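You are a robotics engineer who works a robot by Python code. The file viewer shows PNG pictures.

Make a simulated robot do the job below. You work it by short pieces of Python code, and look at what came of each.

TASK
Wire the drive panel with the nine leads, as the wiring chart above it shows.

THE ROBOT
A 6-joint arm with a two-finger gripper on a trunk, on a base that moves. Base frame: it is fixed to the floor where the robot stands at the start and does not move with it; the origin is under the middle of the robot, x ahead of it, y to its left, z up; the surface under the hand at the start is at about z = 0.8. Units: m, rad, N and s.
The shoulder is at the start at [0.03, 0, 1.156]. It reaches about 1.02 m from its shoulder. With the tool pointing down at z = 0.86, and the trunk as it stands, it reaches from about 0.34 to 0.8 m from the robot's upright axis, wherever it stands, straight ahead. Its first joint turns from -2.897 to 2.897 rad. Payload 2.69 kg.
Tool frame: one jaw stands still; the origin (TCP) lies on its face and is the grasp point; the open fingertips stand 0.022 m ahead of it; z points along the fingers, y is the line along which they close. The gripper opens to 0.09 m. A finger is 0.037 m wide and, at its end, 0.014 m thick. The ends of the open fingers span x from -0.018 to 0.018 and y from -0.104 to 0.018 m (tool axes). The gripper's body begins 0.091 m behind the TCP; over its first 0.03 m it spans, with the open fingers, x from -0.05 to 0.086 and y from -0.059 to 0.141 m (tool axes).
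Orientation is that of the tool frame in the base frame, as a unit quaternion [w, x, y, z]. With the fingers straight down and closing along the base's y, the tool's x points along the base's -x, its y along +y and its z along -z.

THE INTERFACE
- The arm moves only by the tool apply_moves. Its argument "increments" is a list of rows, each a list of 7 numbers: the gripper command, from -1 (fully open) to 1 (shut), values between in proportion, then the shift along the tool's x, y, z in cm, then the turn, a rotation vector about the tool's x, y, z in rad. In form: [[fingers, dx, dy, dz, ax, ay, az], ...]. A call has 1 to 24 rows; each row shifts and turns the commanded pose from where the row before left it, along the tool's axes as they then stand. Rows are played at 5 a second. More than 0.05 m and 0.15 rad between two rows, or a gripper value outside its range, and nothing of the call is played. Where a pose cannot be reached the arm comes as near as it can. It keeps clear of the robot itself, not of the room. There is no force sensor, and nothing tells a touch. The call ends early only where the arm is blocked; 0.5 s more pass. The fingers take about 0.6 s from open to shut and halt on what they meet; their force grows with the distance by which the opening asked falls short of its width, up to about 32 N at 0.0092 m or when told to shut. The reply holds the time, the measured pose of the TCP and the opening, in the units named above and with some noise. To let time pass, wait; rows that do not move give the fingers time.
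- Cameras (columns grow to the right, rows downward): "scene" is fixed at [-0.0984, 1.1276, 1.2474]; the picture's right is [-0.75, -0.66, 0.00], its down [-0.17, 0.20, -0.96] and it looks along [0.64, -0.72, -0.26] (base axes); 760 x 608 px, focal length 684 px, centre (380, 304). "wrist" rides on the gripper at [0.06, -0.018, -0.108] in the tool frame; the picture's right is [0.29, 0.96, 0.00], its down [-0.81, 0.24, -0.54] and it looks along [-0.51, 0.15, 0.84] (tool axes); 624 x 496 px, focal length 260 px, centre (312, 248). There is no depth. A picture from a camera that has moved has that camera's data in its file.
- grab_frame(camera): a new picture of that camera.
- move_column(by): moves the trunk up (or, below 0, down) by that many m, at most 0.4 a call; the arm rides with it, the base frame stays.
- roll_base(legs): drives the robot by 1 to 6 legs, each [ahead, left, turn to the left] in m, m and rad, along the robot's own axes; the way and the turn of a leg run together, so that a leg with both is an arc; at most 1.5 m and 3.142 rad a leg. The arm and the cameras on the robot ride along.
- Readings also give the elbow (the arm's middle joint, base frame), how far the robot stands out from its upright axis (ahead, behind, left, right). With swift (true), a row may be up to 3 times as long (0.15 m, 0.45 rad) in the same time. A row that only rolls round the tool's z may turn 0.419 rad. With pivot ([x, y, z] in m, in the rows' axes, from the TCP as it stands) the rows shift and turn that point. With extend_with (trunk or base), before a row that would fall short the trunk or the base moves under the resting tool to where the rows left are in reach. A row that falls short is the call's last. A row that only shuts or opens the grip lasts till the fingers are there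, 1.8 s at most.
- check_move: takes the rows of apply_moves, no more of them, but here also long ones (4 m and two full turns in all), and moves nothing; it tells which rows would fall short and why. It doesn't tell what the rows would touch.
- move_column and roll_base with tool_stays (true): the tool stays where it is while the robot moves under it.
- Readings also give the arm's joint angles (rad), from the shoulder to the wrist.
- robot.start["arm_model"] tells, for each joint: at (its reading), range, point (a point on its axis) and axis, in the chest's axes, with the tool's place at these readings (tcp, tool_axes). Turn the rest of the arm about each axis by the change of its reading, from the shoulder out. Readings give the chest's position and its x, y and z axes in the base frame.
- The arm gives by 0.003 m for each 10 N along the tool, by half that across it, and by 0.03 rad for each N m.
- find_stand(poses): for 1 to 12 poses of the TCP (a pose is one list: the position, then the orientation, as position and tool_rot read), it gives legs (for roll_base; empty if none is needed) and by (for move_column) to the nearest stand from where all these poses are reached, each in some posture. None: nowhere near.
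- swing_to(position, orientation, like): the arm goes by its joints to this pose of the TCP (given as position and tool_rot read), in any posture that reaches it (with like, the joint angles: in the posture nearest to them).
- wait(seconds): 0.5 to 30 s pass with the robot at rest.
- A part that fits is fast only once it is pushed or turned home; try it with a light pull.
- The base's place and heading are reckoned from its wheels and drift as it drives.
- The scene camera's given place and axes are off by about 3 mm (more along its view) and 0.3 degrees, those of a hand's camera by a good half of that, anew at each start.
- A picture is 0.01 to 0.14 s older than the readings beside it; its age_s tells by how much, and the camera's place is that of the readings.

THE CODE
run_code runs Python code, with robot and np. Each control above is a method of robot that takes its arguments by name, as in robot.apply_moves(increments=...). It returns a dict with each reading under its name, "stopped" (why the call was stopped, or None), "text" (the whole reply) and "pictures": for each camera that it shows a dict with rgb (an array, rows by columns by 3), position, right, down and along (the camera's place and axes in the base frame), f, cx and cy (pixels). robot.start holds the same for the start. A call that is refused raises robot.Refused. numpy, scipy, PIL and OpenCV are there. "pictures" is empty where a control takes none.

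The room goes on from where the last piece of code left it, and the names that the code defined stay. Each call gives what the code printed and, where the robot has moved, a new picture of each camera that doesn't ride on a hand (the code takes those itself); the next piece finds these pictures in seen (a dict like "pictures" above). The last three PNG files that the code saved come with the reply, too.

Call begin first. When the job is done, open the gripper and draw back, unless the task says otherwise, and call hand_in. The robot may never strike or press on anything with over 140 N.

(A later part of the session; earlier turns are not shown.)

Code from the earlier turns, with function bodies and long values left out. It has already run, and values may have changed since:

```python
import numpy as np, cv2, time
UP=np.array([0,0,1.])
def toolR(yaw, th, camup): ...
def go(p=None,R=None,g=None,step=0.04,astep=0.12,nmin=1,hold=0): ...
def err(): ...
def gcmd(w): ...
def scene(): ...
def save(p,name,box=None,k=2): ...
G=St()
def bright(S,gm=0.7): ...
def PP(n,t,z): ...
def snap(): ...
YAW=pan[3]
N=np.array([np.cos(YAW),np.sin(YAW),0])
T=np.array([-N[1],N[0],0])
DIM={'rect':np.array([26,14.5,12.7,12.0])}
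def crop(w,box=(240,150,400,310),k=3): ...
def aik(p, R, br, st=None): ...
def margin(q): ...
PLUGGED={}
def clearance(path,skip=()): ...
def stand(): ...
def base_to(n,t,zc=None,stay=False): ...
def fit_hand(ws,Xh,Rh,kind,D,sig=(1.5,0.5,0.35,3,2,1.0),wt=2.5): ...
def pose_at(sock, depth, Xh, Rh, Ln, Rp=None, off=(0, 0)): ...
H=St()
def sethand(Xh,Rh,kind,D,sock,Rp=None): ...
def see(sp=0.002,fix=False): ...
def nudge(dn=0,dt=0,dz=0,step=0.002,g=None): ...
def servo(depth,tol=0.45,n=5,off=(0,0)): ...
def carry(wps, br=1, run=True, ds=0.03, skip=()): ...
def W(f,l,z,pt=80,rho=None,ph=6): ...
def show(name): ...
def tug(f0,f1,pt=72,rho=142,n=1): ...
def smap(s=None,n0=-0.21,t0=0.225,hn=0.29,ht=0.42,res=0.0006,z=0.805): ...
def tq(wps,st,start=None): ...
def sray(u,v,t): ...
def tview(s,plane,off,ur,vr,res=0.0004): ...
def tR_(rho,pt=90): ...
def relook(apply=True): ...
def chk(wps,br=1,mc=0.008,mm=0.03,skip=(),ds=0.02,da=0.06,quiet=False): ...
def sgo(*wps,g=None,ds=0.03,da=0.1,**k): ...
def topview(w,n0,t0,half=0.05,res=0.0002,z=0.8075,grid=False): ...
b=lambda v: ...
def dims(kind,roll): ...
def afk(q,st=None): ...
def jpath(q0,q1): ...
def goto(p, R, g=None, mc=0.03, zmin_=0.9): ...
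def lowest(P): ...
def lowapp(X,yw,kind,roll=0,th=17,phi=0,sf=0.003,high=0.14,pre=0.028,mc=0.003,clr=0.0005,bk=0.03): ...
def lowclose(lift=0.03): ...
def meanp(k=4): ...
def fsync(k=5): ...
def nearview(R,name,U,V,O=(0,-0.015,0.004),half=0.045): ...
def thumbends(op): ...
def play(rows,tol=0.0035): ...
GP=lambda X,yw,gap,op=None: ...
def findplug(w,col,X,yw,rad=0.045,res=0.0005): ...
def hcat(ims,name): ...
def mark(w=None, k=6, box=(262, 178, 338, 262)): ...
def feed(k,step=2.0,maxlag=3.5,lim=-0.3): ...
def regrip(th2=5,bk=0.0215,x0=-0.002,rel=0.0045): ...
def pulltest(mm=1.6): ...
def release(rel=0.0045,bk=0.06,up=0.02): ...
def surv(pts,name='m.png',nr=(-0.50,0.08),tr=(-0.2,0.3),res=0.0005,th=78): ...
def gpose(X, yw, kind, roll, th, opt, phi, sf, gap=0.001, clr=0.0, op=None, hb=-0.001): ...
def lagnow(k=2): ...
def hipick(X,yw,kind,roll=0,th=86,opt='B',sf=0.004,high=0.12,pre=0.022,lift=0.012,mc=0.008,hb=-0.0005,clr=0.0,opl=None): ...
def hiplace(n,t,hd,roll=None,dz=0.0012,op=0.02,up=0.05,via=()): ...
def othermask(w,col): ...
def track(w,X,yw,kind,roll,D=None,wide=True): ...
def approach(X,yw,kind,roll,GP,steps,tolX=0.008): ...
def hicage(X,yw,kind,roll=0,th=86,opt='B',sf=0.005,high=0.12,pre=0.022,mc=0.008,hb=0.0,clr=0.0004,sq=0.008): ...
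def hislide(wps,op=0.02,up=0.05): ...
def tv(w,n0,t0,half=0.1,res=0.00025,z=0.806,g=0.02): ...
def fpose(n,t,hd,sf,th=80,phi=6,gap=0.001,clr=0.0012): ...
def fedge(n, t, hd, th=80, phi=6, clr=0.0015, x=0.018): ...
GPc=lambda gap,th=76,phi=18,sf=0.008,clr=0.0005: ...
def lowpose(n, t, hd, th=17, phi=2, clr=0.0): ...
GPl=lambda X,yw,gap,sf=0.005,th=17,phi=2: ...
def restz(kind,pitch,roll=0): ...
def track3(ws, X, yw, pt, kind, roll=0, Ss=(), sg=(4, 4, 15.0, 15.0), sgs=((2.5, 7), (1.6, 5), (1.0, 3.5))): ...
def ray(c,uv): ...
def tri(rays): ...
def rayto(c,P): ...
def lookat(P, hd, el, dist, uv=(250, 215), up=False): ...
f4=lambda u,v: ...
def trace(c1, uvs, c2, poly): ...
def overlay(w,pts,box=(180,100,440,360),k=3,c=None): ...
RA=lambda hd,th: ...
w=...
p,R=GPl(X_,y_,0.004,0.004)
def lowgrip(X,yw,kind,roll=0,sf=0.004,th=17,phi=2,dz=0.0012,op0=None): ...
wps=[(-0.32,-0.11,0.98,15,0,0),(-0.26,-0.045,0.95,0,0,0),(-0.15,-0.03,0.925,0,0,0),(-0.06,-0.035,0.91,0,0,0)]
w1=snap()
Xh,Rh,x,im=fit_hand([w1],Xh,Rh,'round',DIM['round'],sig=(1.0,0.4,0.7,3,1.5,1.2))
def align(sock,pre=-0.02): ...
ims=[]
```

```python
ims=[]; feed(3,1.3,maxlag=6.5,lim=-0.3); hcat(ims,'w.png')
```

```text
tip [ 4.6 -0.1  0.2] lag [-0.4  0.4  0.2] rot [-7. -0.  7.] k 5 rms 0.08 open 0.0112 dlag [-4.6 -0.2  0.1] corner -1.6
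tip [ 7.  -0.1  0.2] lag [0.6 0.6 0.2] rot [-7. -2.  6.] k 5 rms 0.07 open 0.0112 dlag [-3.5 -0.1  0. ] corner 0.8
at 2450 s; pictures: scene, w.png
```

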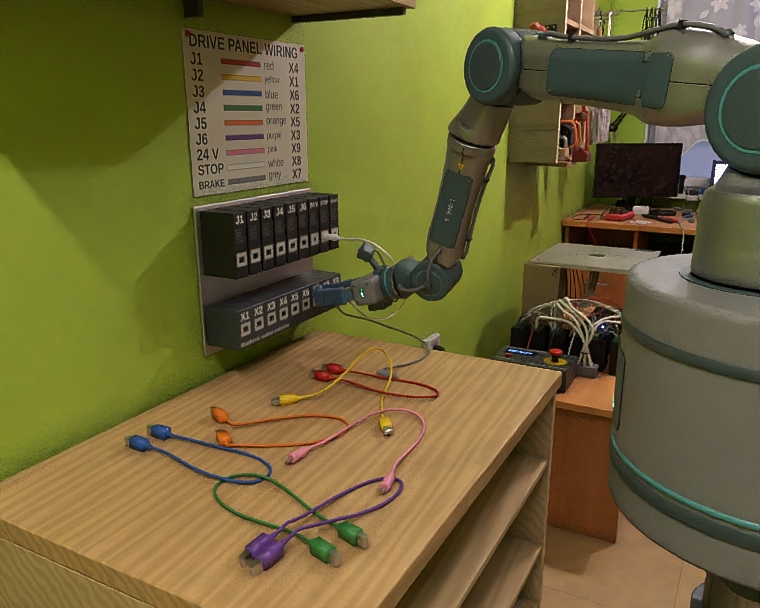

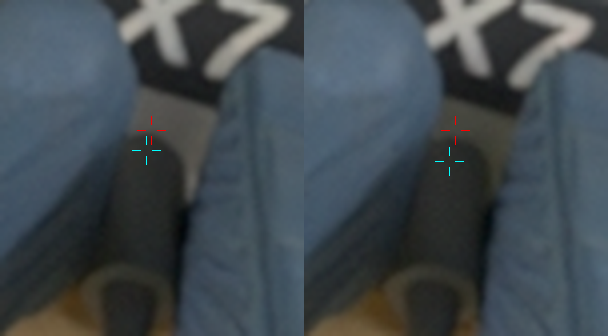

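```python
nudge(-2); print(see()); regrip(th2=6); ims=[crop(bright(H.wrel),(265,185,345,275),4),mark(k=4)]
H.lag0=H.lag.copy(); feed(7,1.5,maxlag=7.0,lim=0.5); hcat(ims[:2]+ims[-3:],'w.png')
```

```text
tip [ 7.1 -0.1  0.2] lag [2.7 0.6 0.1] rot [-7. -2.  6.] k 5 rms 0.07 open 0.0112
before closing tip [ 7.  -1.5  0.1] lag [ 4.  -0.4  0.2] rot [-12.  -0.   1.] k 5 rms 0.08 open 0.0174
closed 0.0124 0.0116 tip [ 7.3 -0.7  0.5] lag [4.4 0.3 0.5] rot [-8. -0.  3.] k 6 rms 0.08 open 0.0116 corner -4.0
tip [ 7.3 -0.7  0.5] lag [2.9 0.3 0.5] rot [-8. -0.  3.] k 6 rms 0.08 open 0.0116 dlag [-1.5 -0.  -0. ] corner -4.0
tip [ 7.3 -0.7  0.5] lag [1.4 0.3 0.5] rot [-7.  0.  3.] k 6 rms 0.08 open 0.0116 dlag [-3. -0.  0.] corner -4.0
tip [ 7.5 -0.6  0.5] lag [0.  0.2 0.5] rot [-6.  0.  5.] k 6 rms 0.08 open 0.0116 dlag [-4.4 -0.1 -0. ] corner -3.9
tip [ 8.8 -0.5  0.3] lag [-0.1  0.3  0.3] rot [-6.  0.  7.] k 6 rms 0.08 open 0.0116 dlag [-4.5  0.  -0.2] corner -2.5
tip [ 8.9 -0.4  0.1] lag [-1.6  0.4  0.1] rot [-5.  1.  6.] k 6 rms 0.08 open 0.0116 dlag [-5.9  0.1 -0.4] corner -2.4
tip [ 9.  -0.2 -0.1] lag [-2.9  0.6  0. ] rot [-4.  2.  7.] k 6 rms 0.08 open 0.0116 dlag [-7.3  0.3 -0.5] corner -2.3
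at 2459 s; pictures: scene, w.png
```

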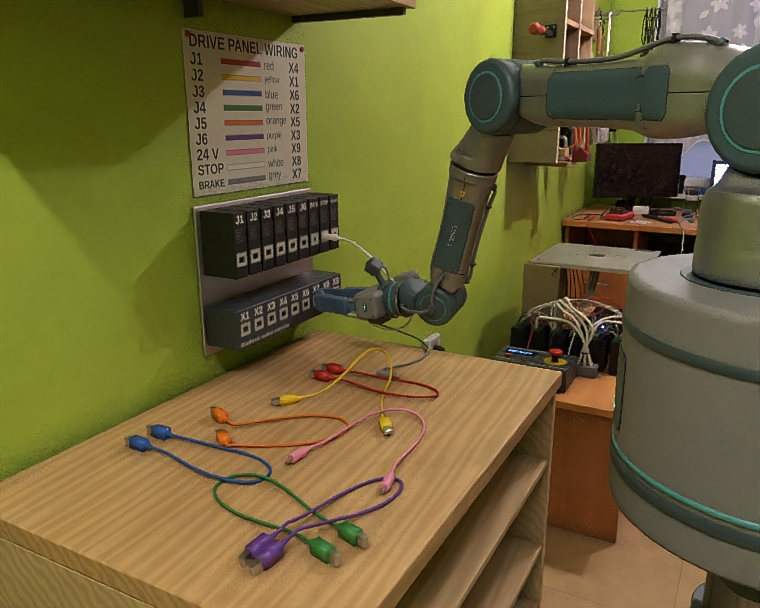

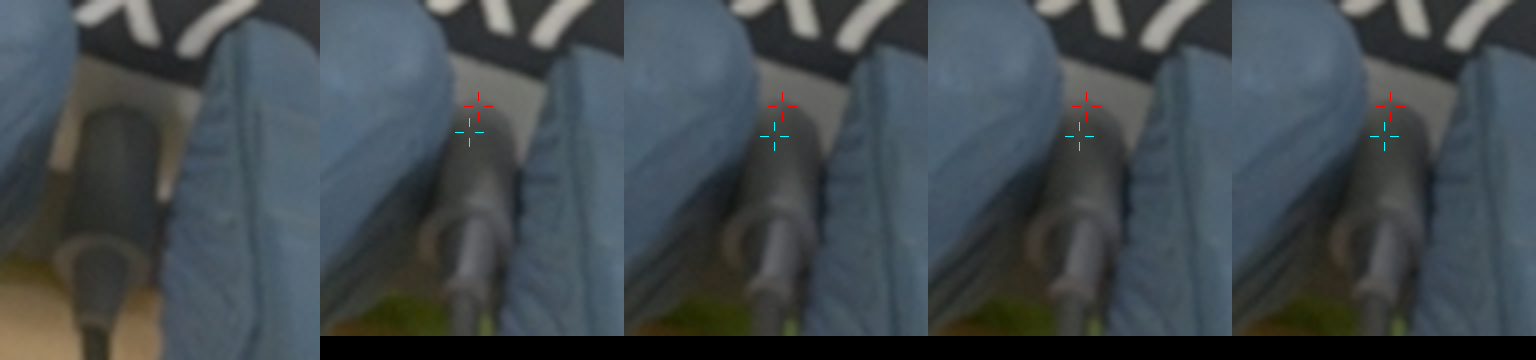

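```python
s=pulltest(); print(s)
if s<1.0:
    release(); go(G.cp-N*0.08+UP*0.05+T*0.03,step=0.015); go(G.cp-N*0.06+UP*0.06,step=0.02); hcat([crop(bright(H.wend),(230,160,390,320),4)],'w.png')
save(scene(),'s.png',(280,200,560,430),5); print(PLUGGED)
```

```text
home 9.0, unloaded 9.0, pulled 9.0 dlag [ 1.6  0.6 -0.5]
again home 9.0
-0.012349907726528997
{'X8': 'white', 'J8': 'white', 'X7': 'grey'}
at 2470 s; pictures: scene, w.png, s.png
```

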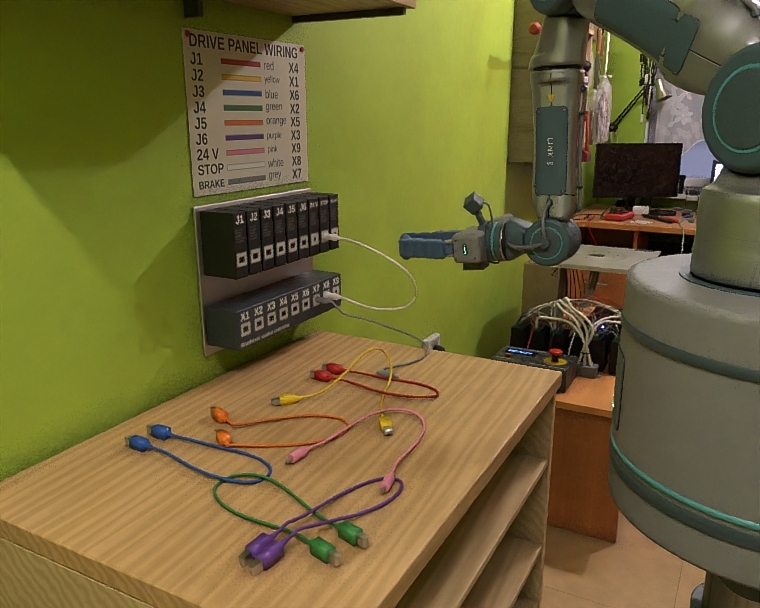

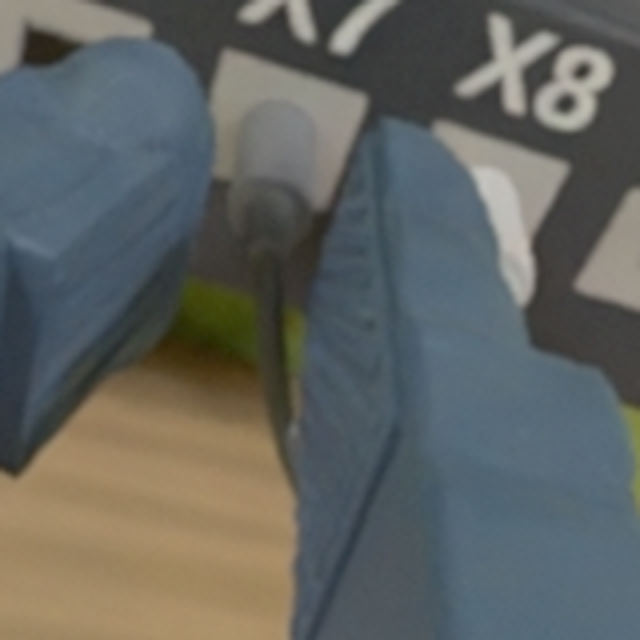

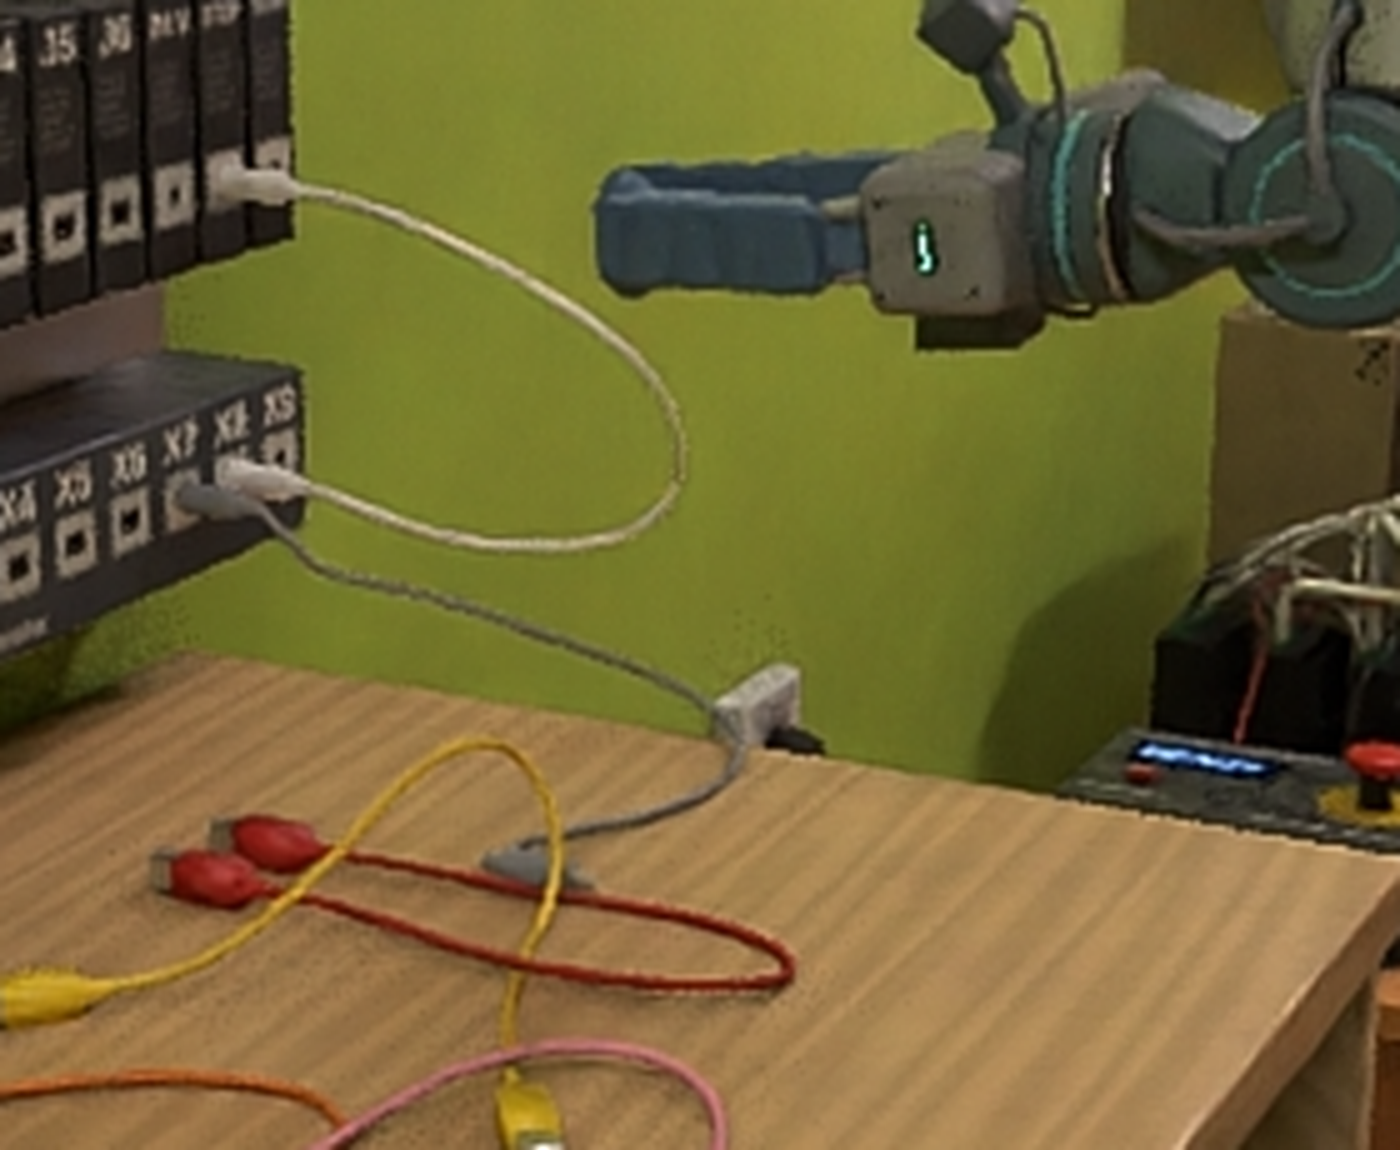

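```python
go(G.cp-N*0.06+UP*0.03,step=0.03); fsync(); base_to(stand()[0],stand()[1],1.12,True)
R=toolR(YAW,np.radians(85),False); goto(PP(-0.30,0.07,1.0),R,g=-1); sgo((PP(-0.22,0.05,0.96),R)); w1=snap(); sgo((PP(-0.30,0.05,0.97),R),(PP(-0.33,-0.05,0.95),R)); w2=snap()
hcat([tv(w1,-0.22,-0.04,0.18,0.0004,0.805,0.04),tv(w2,-0.22,-0.04,0.18,0.0004,0.805,0.04)],'m.png'); S=scene(); save(S,'s.png',(310,280,470,420),7)
```

```text
resync [1.9 1.9 0.3] [-0.9  2.  -5.8]
at 2486 s; pictures: scene, m.png, s.png
```

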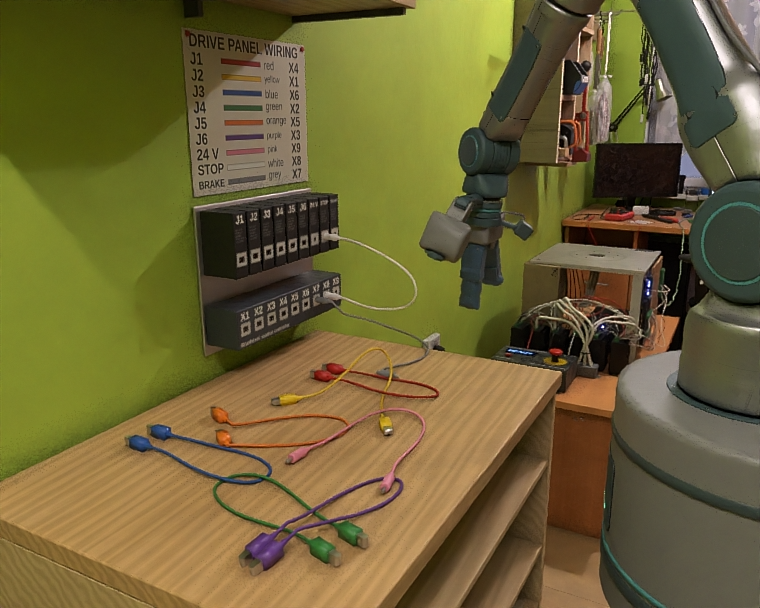

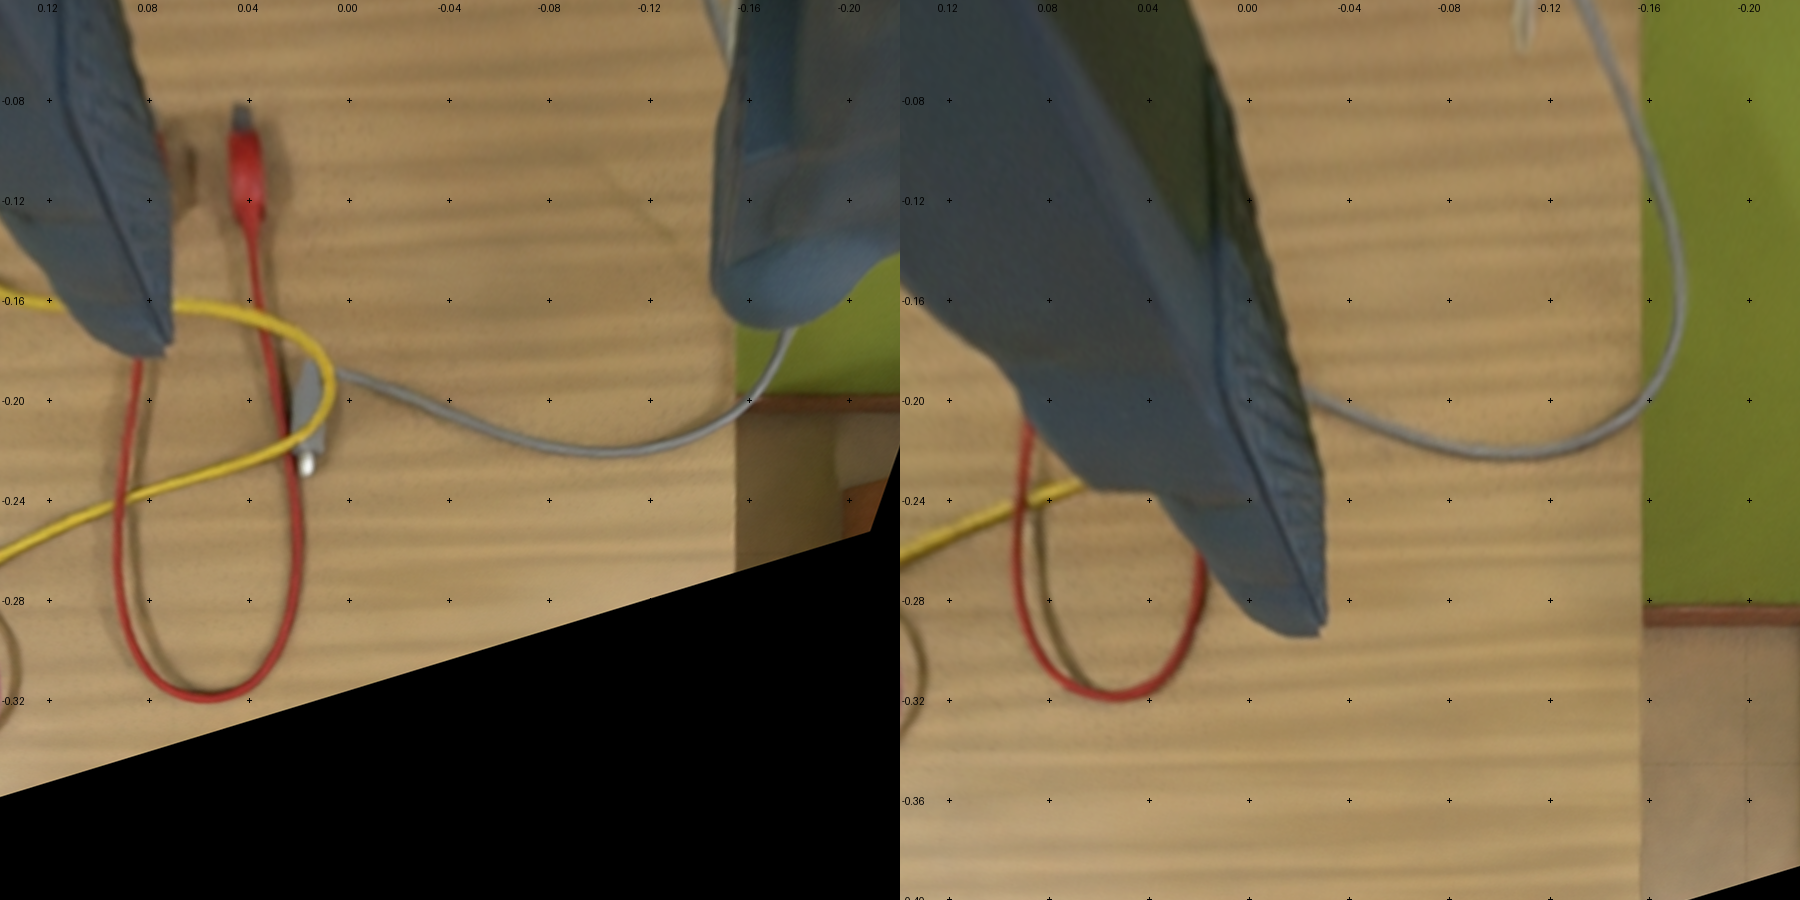

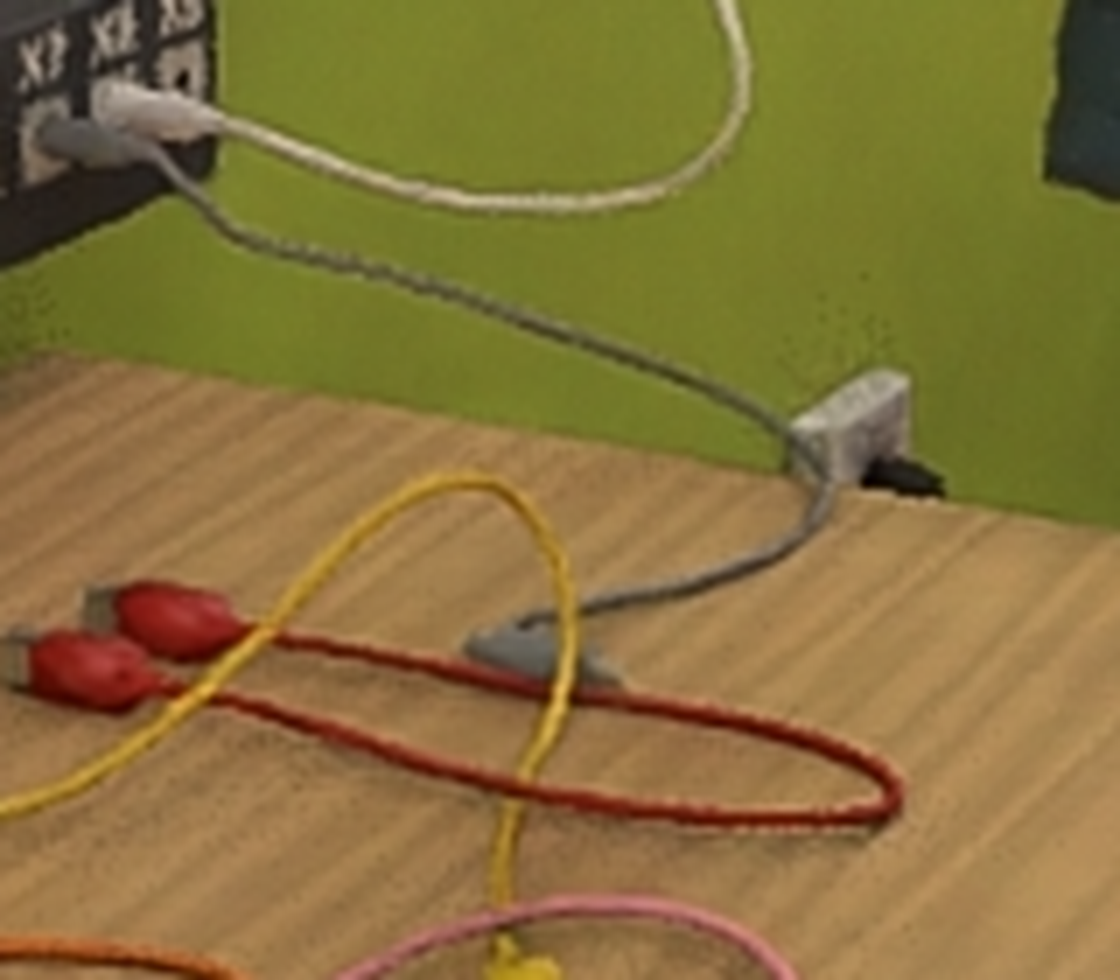

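```python
def hookpose(n,t,hd,op=0.008,phi=24,clr=0.0008,th=88):
    # option A, nearly upright, leaning to the thumb side; the middle of the finger's tip edge over (n,t)
    p,R,ph=gpose(PP(0,0,0.8075),YAW+np.radians(hd),'jack',0,th,'A',phi,0,0,clr,op,0.0); e=p+R@[0,0,0.0212]; d=PP(n,t,0)-e; d[2]=0; return p+d,R
hp=[hookpose(-0.185,-0.038,75),hookpose(-0.21,-0.04,80),hookpose(-0.28,-0.055,95),hookpose(-0.335,-0.09,105),hookpose(-0.36,-0.125,100)]
print([(round(float(margin(aik(p,R,1))),2),clearance([(p,R)],('finger','thumb'))) for p,R in hp])
p,R=hp[0]; goto(p+UP*0.14-N*0.09+T*0.02,R,g=gcmd(0.025)); sgo((p+UP*0.07-N*0.02+T*0.01,R),(p+UP*0.025,R),skip=('finger','thumb')); w=snap()
hcat([crop(bright(w),(100,50,520,400),2),tv(w,-0.2,-0.04,0.08,0.00023,0.804)],'w.png'); save(scene(),'s.png',(280,200,560,430),4)
```

```text
[(0.0, (0.0761, 'body/table')), (0.05, (0.0761, 'body/table')), (0.2, (0.0761, 'body/table')), (0.29, (0.0761, 'body/table')), (0.29, (0.0771, 'body/table'))]
margin 0.02 (0.0732, 'block/J8')
Traceback (most recent call last):
  File "code300", line 6, in <module>
    p,R=hp[0]; goto(p+UP*0.14-N*0.09+T*0.02,R,g=gcmd(0.025)); sgo((p+UP*0.07-N*0.02+T*0.01,R),(p+UP*0.025,R),skip=('finger','thumb')); w=snap()
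                                                              ~~~^^^^^^^^^^^^^^^^^^^^^^^^^^^^^^^^^^^^^^^^^^^^^^^^^^^^^^^^^^^^^^^^^^^^
  File "code225", line 7, in sgo
    return follow(chk(wps,ds=ds,da=da,quiet=True,**k),g)
                  ~~~^^^^^^^^^^^^^^^^^^^^^^^^^^^^^^^^
  File "code225", line 4, in chk
    if m<mm or cl[0]<mc: raise RuntimeError('path not safe')
                         ^^^^^^^^^^^^^^^^^^^^^^^^^^^^^^^^^^^
RuntimeError: path not safe
at 2489 s; pictures: scene
```

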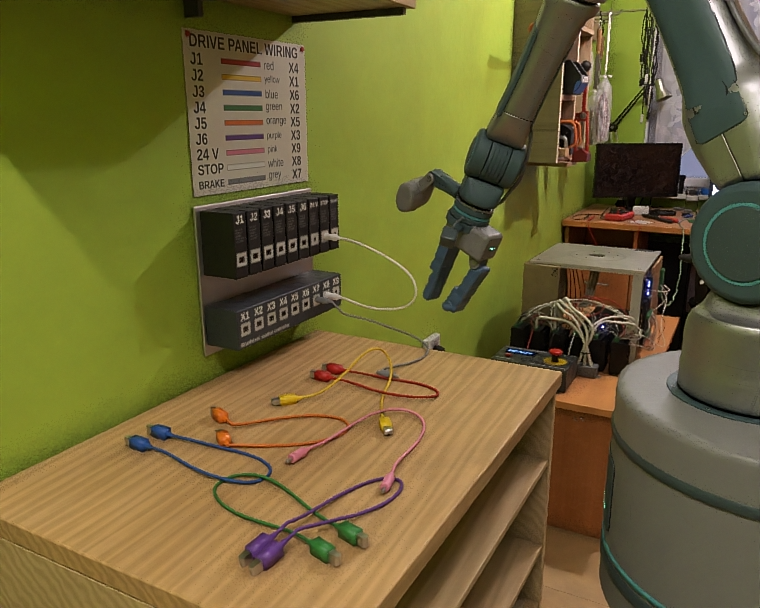

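```python
for zc in (0.92,0.98,1.05): print(zc,[round(float(margin(aik(p,R,1,(-0.785,0.2,zc)))),2) for p,R in hp])
base_to(stand()[0],stand()[1],0.97,True); print(stand(),err())
p,R=hp[0]; sgo((p+UP*0.07-N*0.02+T*0.01,R),(p+UP*0.025,R),skip=('finger','thumb')); w=snap()
hcat([crop(bright(w),(100,50,520,400),2),tv(w,-0.2,-0.04,0.08,0.00023,0.804)],'w.png'); save(scene(),'s.png',(280,200,560,430),4)
```

```text
0.92 [0.32, 0.33, 0.43, 0.52, 0.52]
0.98 [0.2, 0.21, 0.32, 0.45, 0.45]
1.05 [0.07, 0.1, 0.23, 0.35, 0.35]
[-0.786   0.1979  0.9714] meas-cmd mm [-1.3  0.9  0.7] mrad [-1.6  3.7  2. ]
at 2494 s; pictures: scene, w.png, s.png
```

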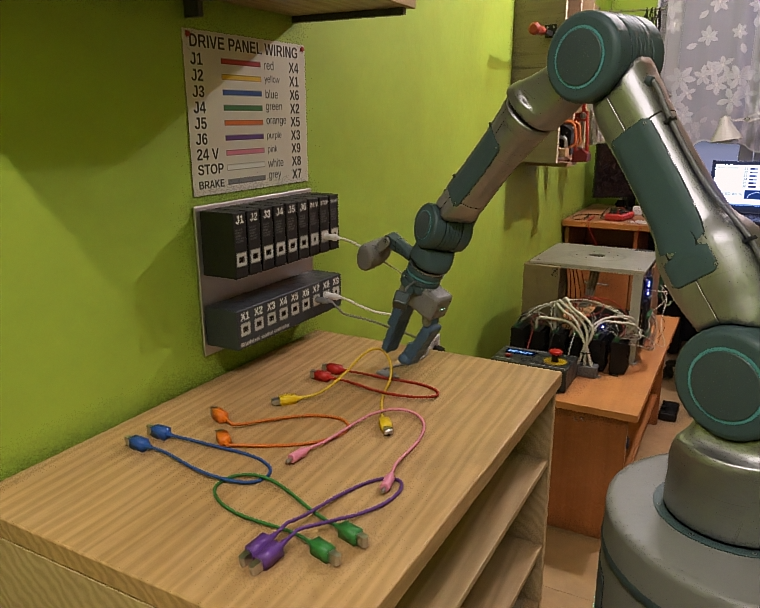

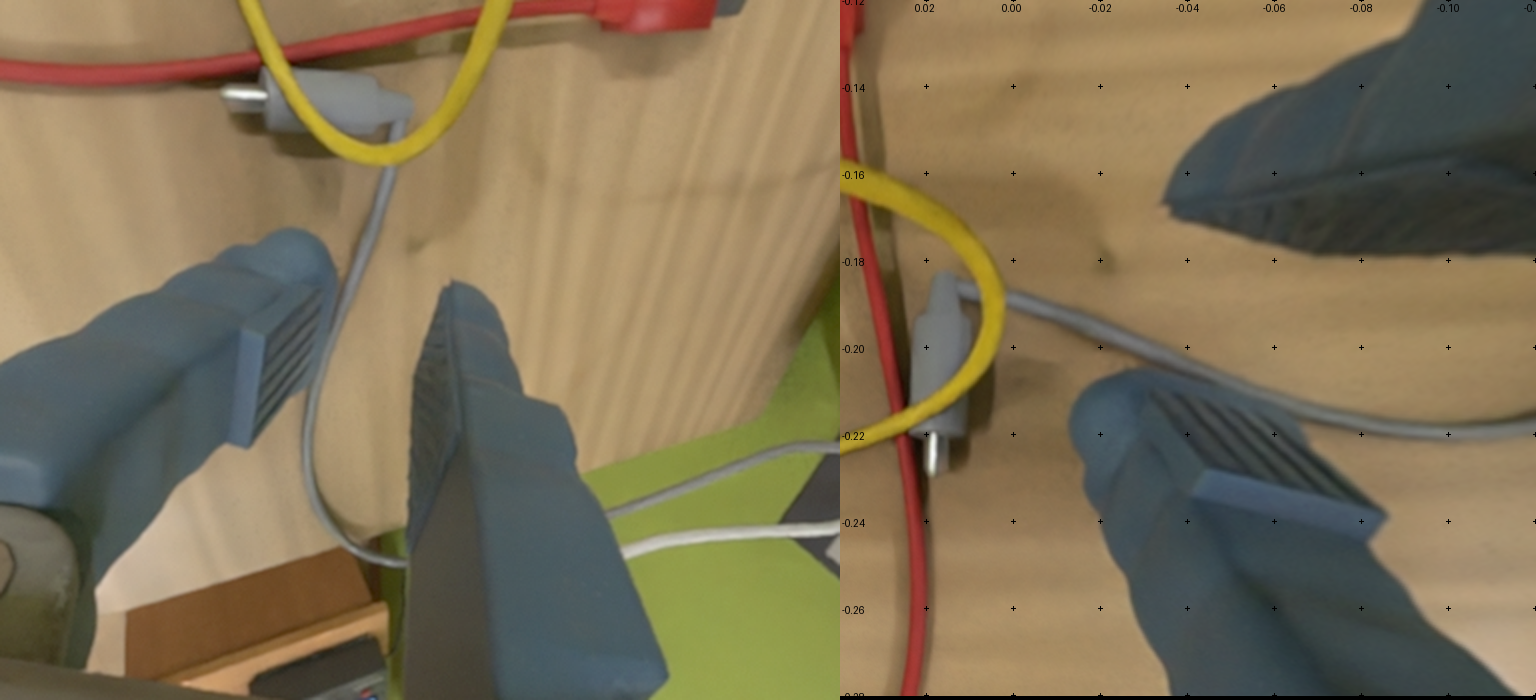

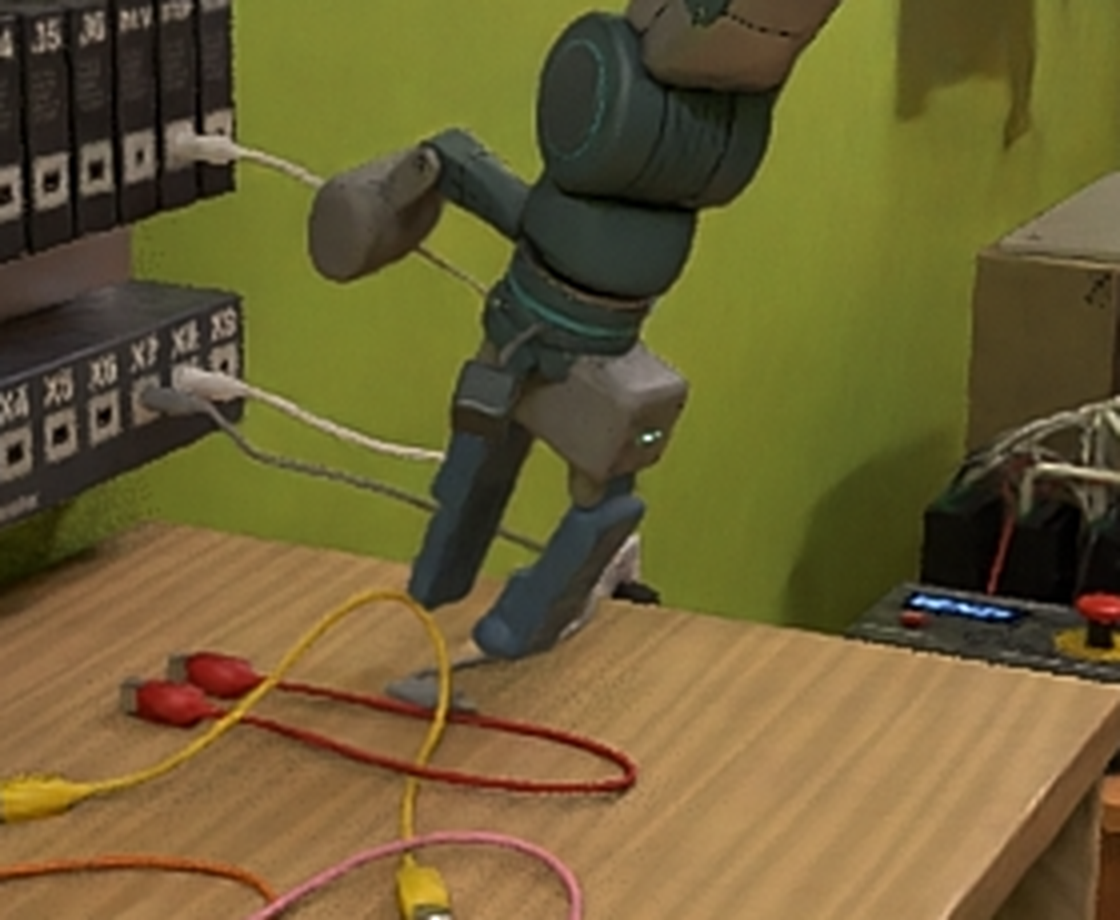

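```python
p,R=hookpose(-0.197,-0.042,73,phi=22); go(p+UP*0.014,R,g=gcmd(0.013),step=0.006); lg=lagnow(); go(p-lg,g=gcmd(0.011),step=0.004); w0=snap(); print(err(),lg*1000)
p,R=hookpose(-0.206,-0.044,75,phi=28); go(p-lg,R,g=gcmd(0.004),step=0.003,astep=0.04,hold=2); w1=snap(); print(G.open,err())
p,R=hookpose(-0.24,-0.055,85,phi=28); go(p-lg,R,step=0.005,astep=0.04,hold=1); w2=snap(); print(G.open,err())
hcat([crop(bright(w_),(200,60,420,340),2.8) for w_ in (w0,w1,w2)],'w.png')
```

```text
meas-cmd mm [-0.9  1.8 -0.9] mrad [-2.8  2.5  0.1] [-1.0686  0.734   0.43  ]
0.0049 meas-cmd mm [-0.5  1.1 -0.6] mrad [-1.3  5.1  4.7]
0.0049 meas-cmd mm [-1.4  1.5  1.2] mrad [4.  3.6 0.7]
at 2501 s; pictures: scene, w.png
```

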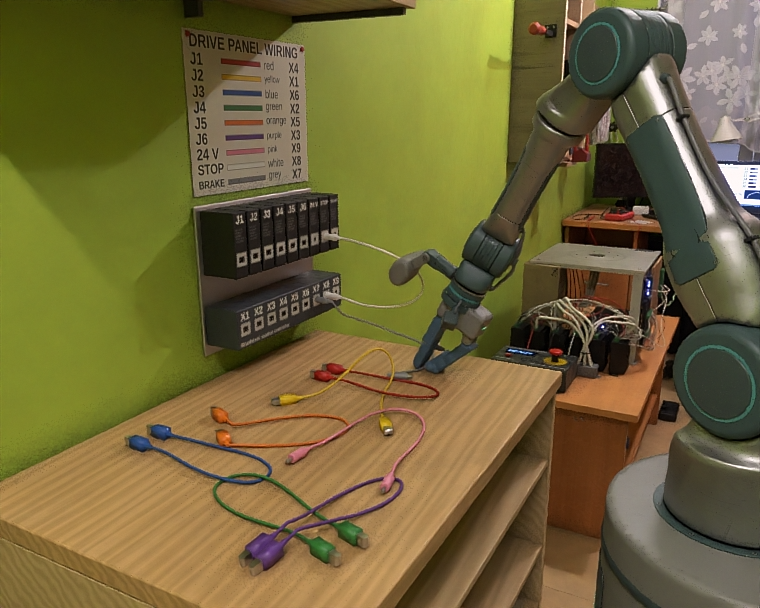

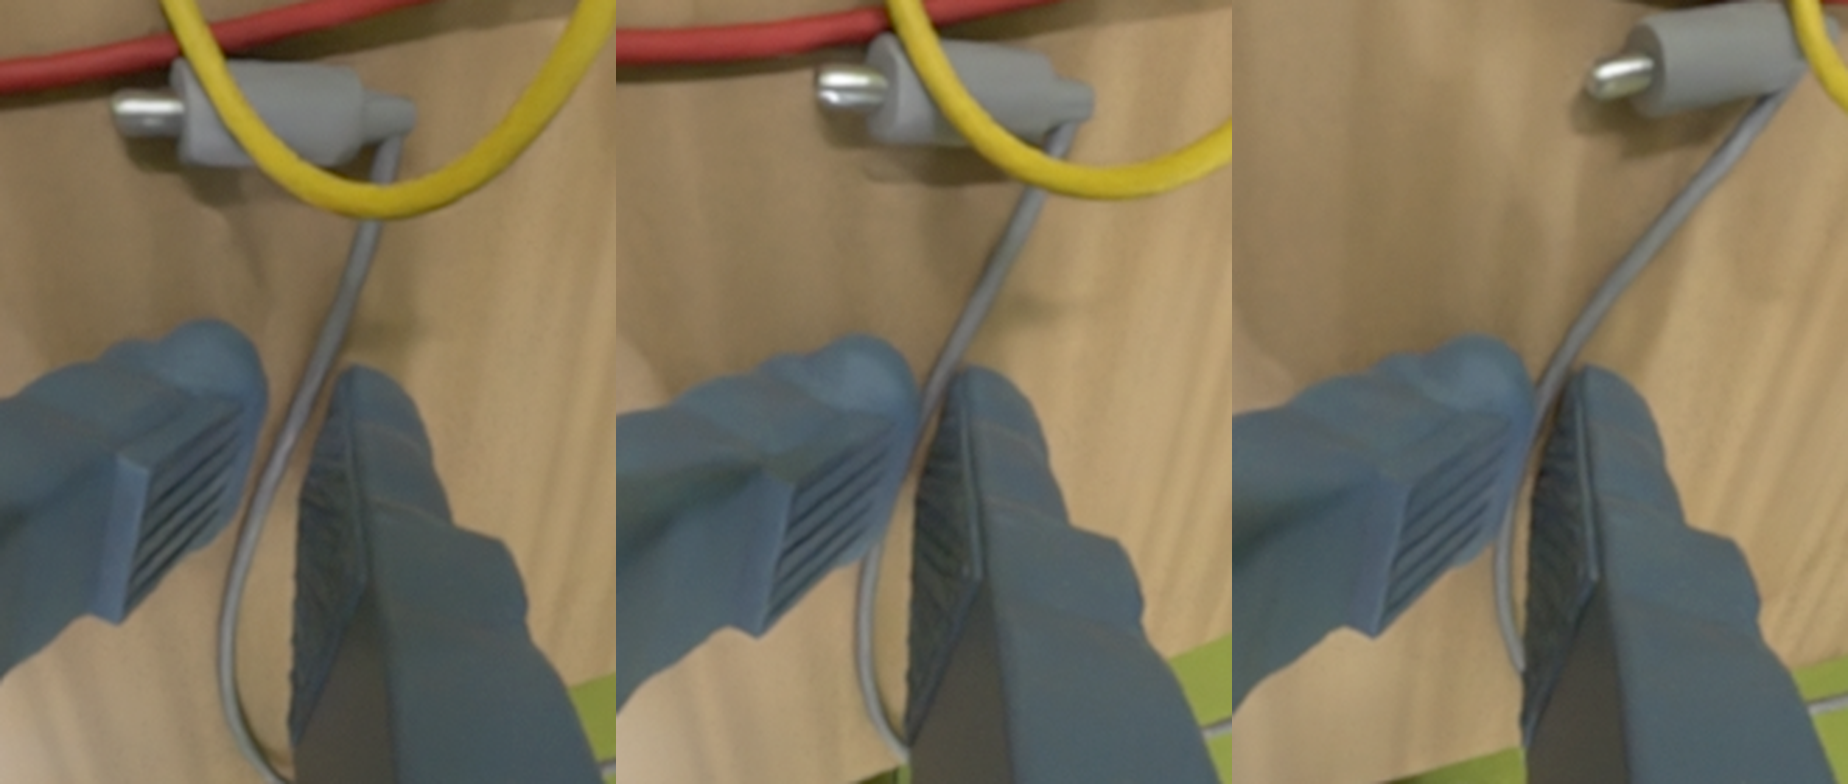

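```python
ims=[]
for n,t,hd in ((-0.29,-0.07,95),(-0.335,-0.10,100),(-0.365,-0.135,100)):
    p,R=hookpose(n,t,hd,phi=28); go(p-lg,R,step=0.005,astep=0.04,hold=1); w=snap(); print(G.open,err()); ims.append(crop(bright(w),(180,0,440,340),2.4))
hcat(ims,'w.png')
```

```text
0.0049 meas-cmd mm [-1.8  1.4  0.1] mrad [4.7 2.4 0.9]
0.0049 meas-cmd mm [-0.2  0.8  0.7] mrad [ 3.3 -1.5  0.4]
0.0049 meas-cmd mm [-0.4  0.   1.2] mrad [ 3.3 -1.5  0.4]
at 2508 s; pictures: scene, w.png
```

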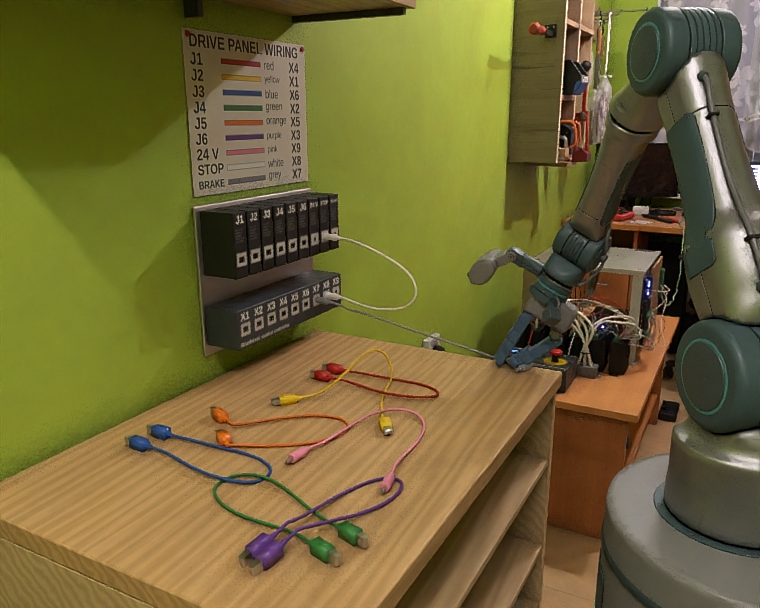

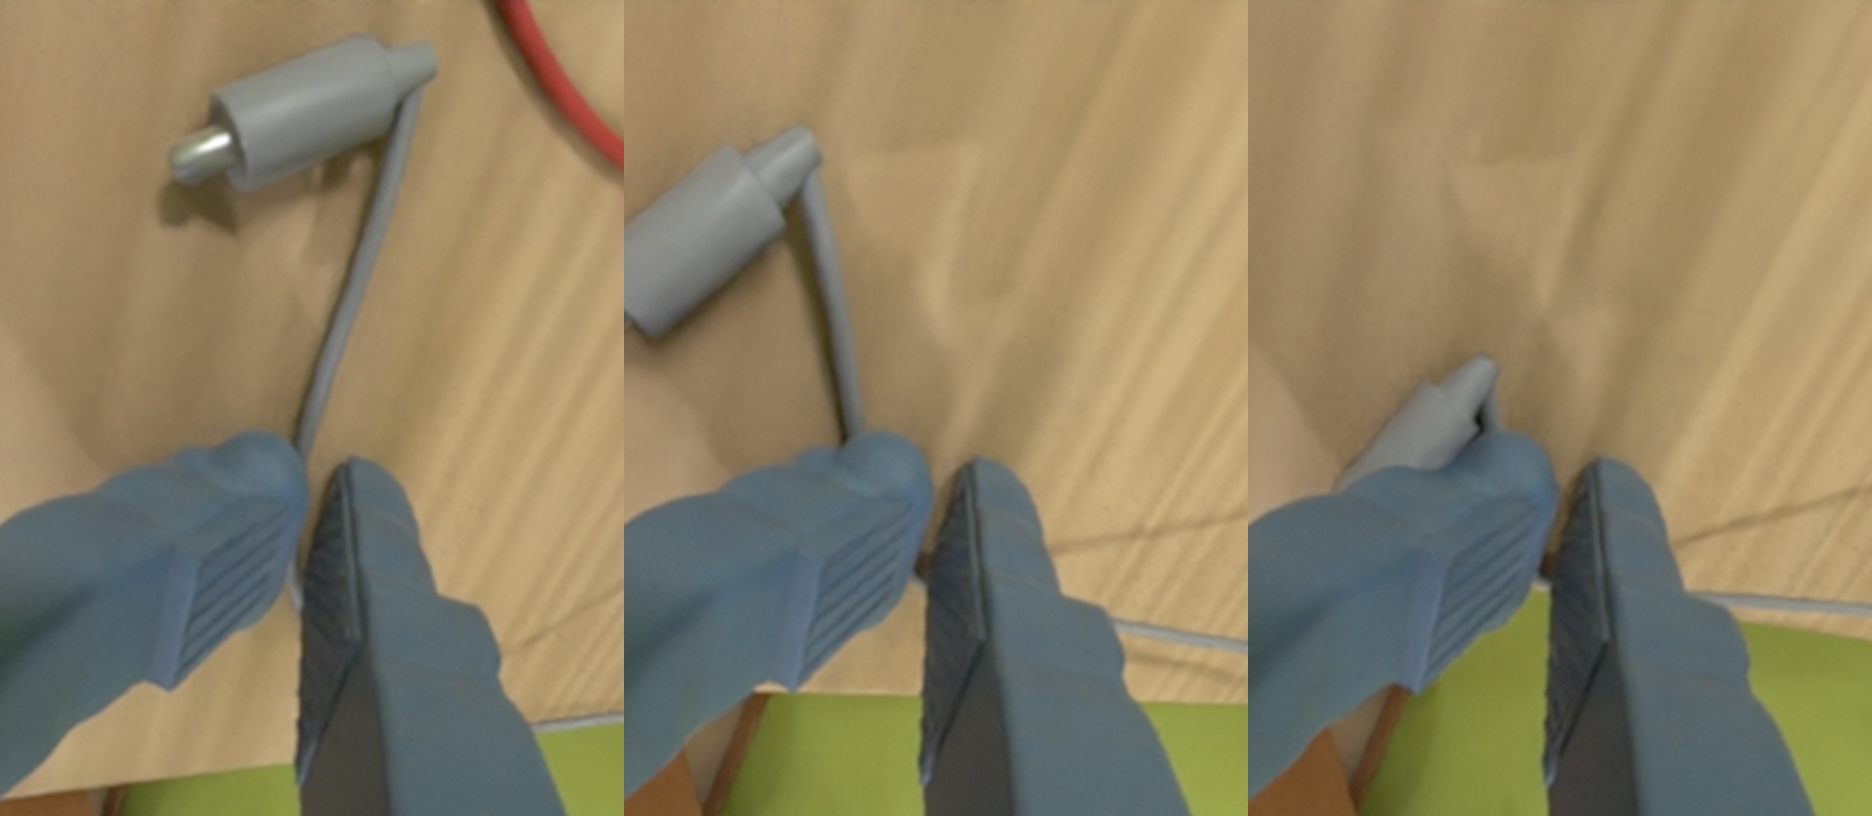

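```python
p,R=hookpose(-0.345,-0.125,100,phi=20); go(p-lg+UP*0.001,R,step=0.004,astep=0.04); go(G.cp+UP*0.03+N*0.005,g=gcmd(0.012),step=0.006); go(G.cp+UP*0.05-N*0.02,g=gcmd(0.03),step=0.02)
R=toolR(YAW,np.radians(85),False); goto(PP(-0.36,-0.05,0.93),R,g=-1,zmin_=0.85); w1=snap(); sgo((PP(-0.40,-0.16,0.92),R)); w2=snap()
hcat([tv(w1,-0.28,-0.08,0.18,0.0004,0.805,0.04),tv(w2,-0.28,-0.08,0.18,0.0004,0.805,0.04)],'m.png'); S=scene(); save(S,'s.png',(310,280,570,420),6)
```

```text
at 2517 s; pictures: scene, m.png, s.png
```

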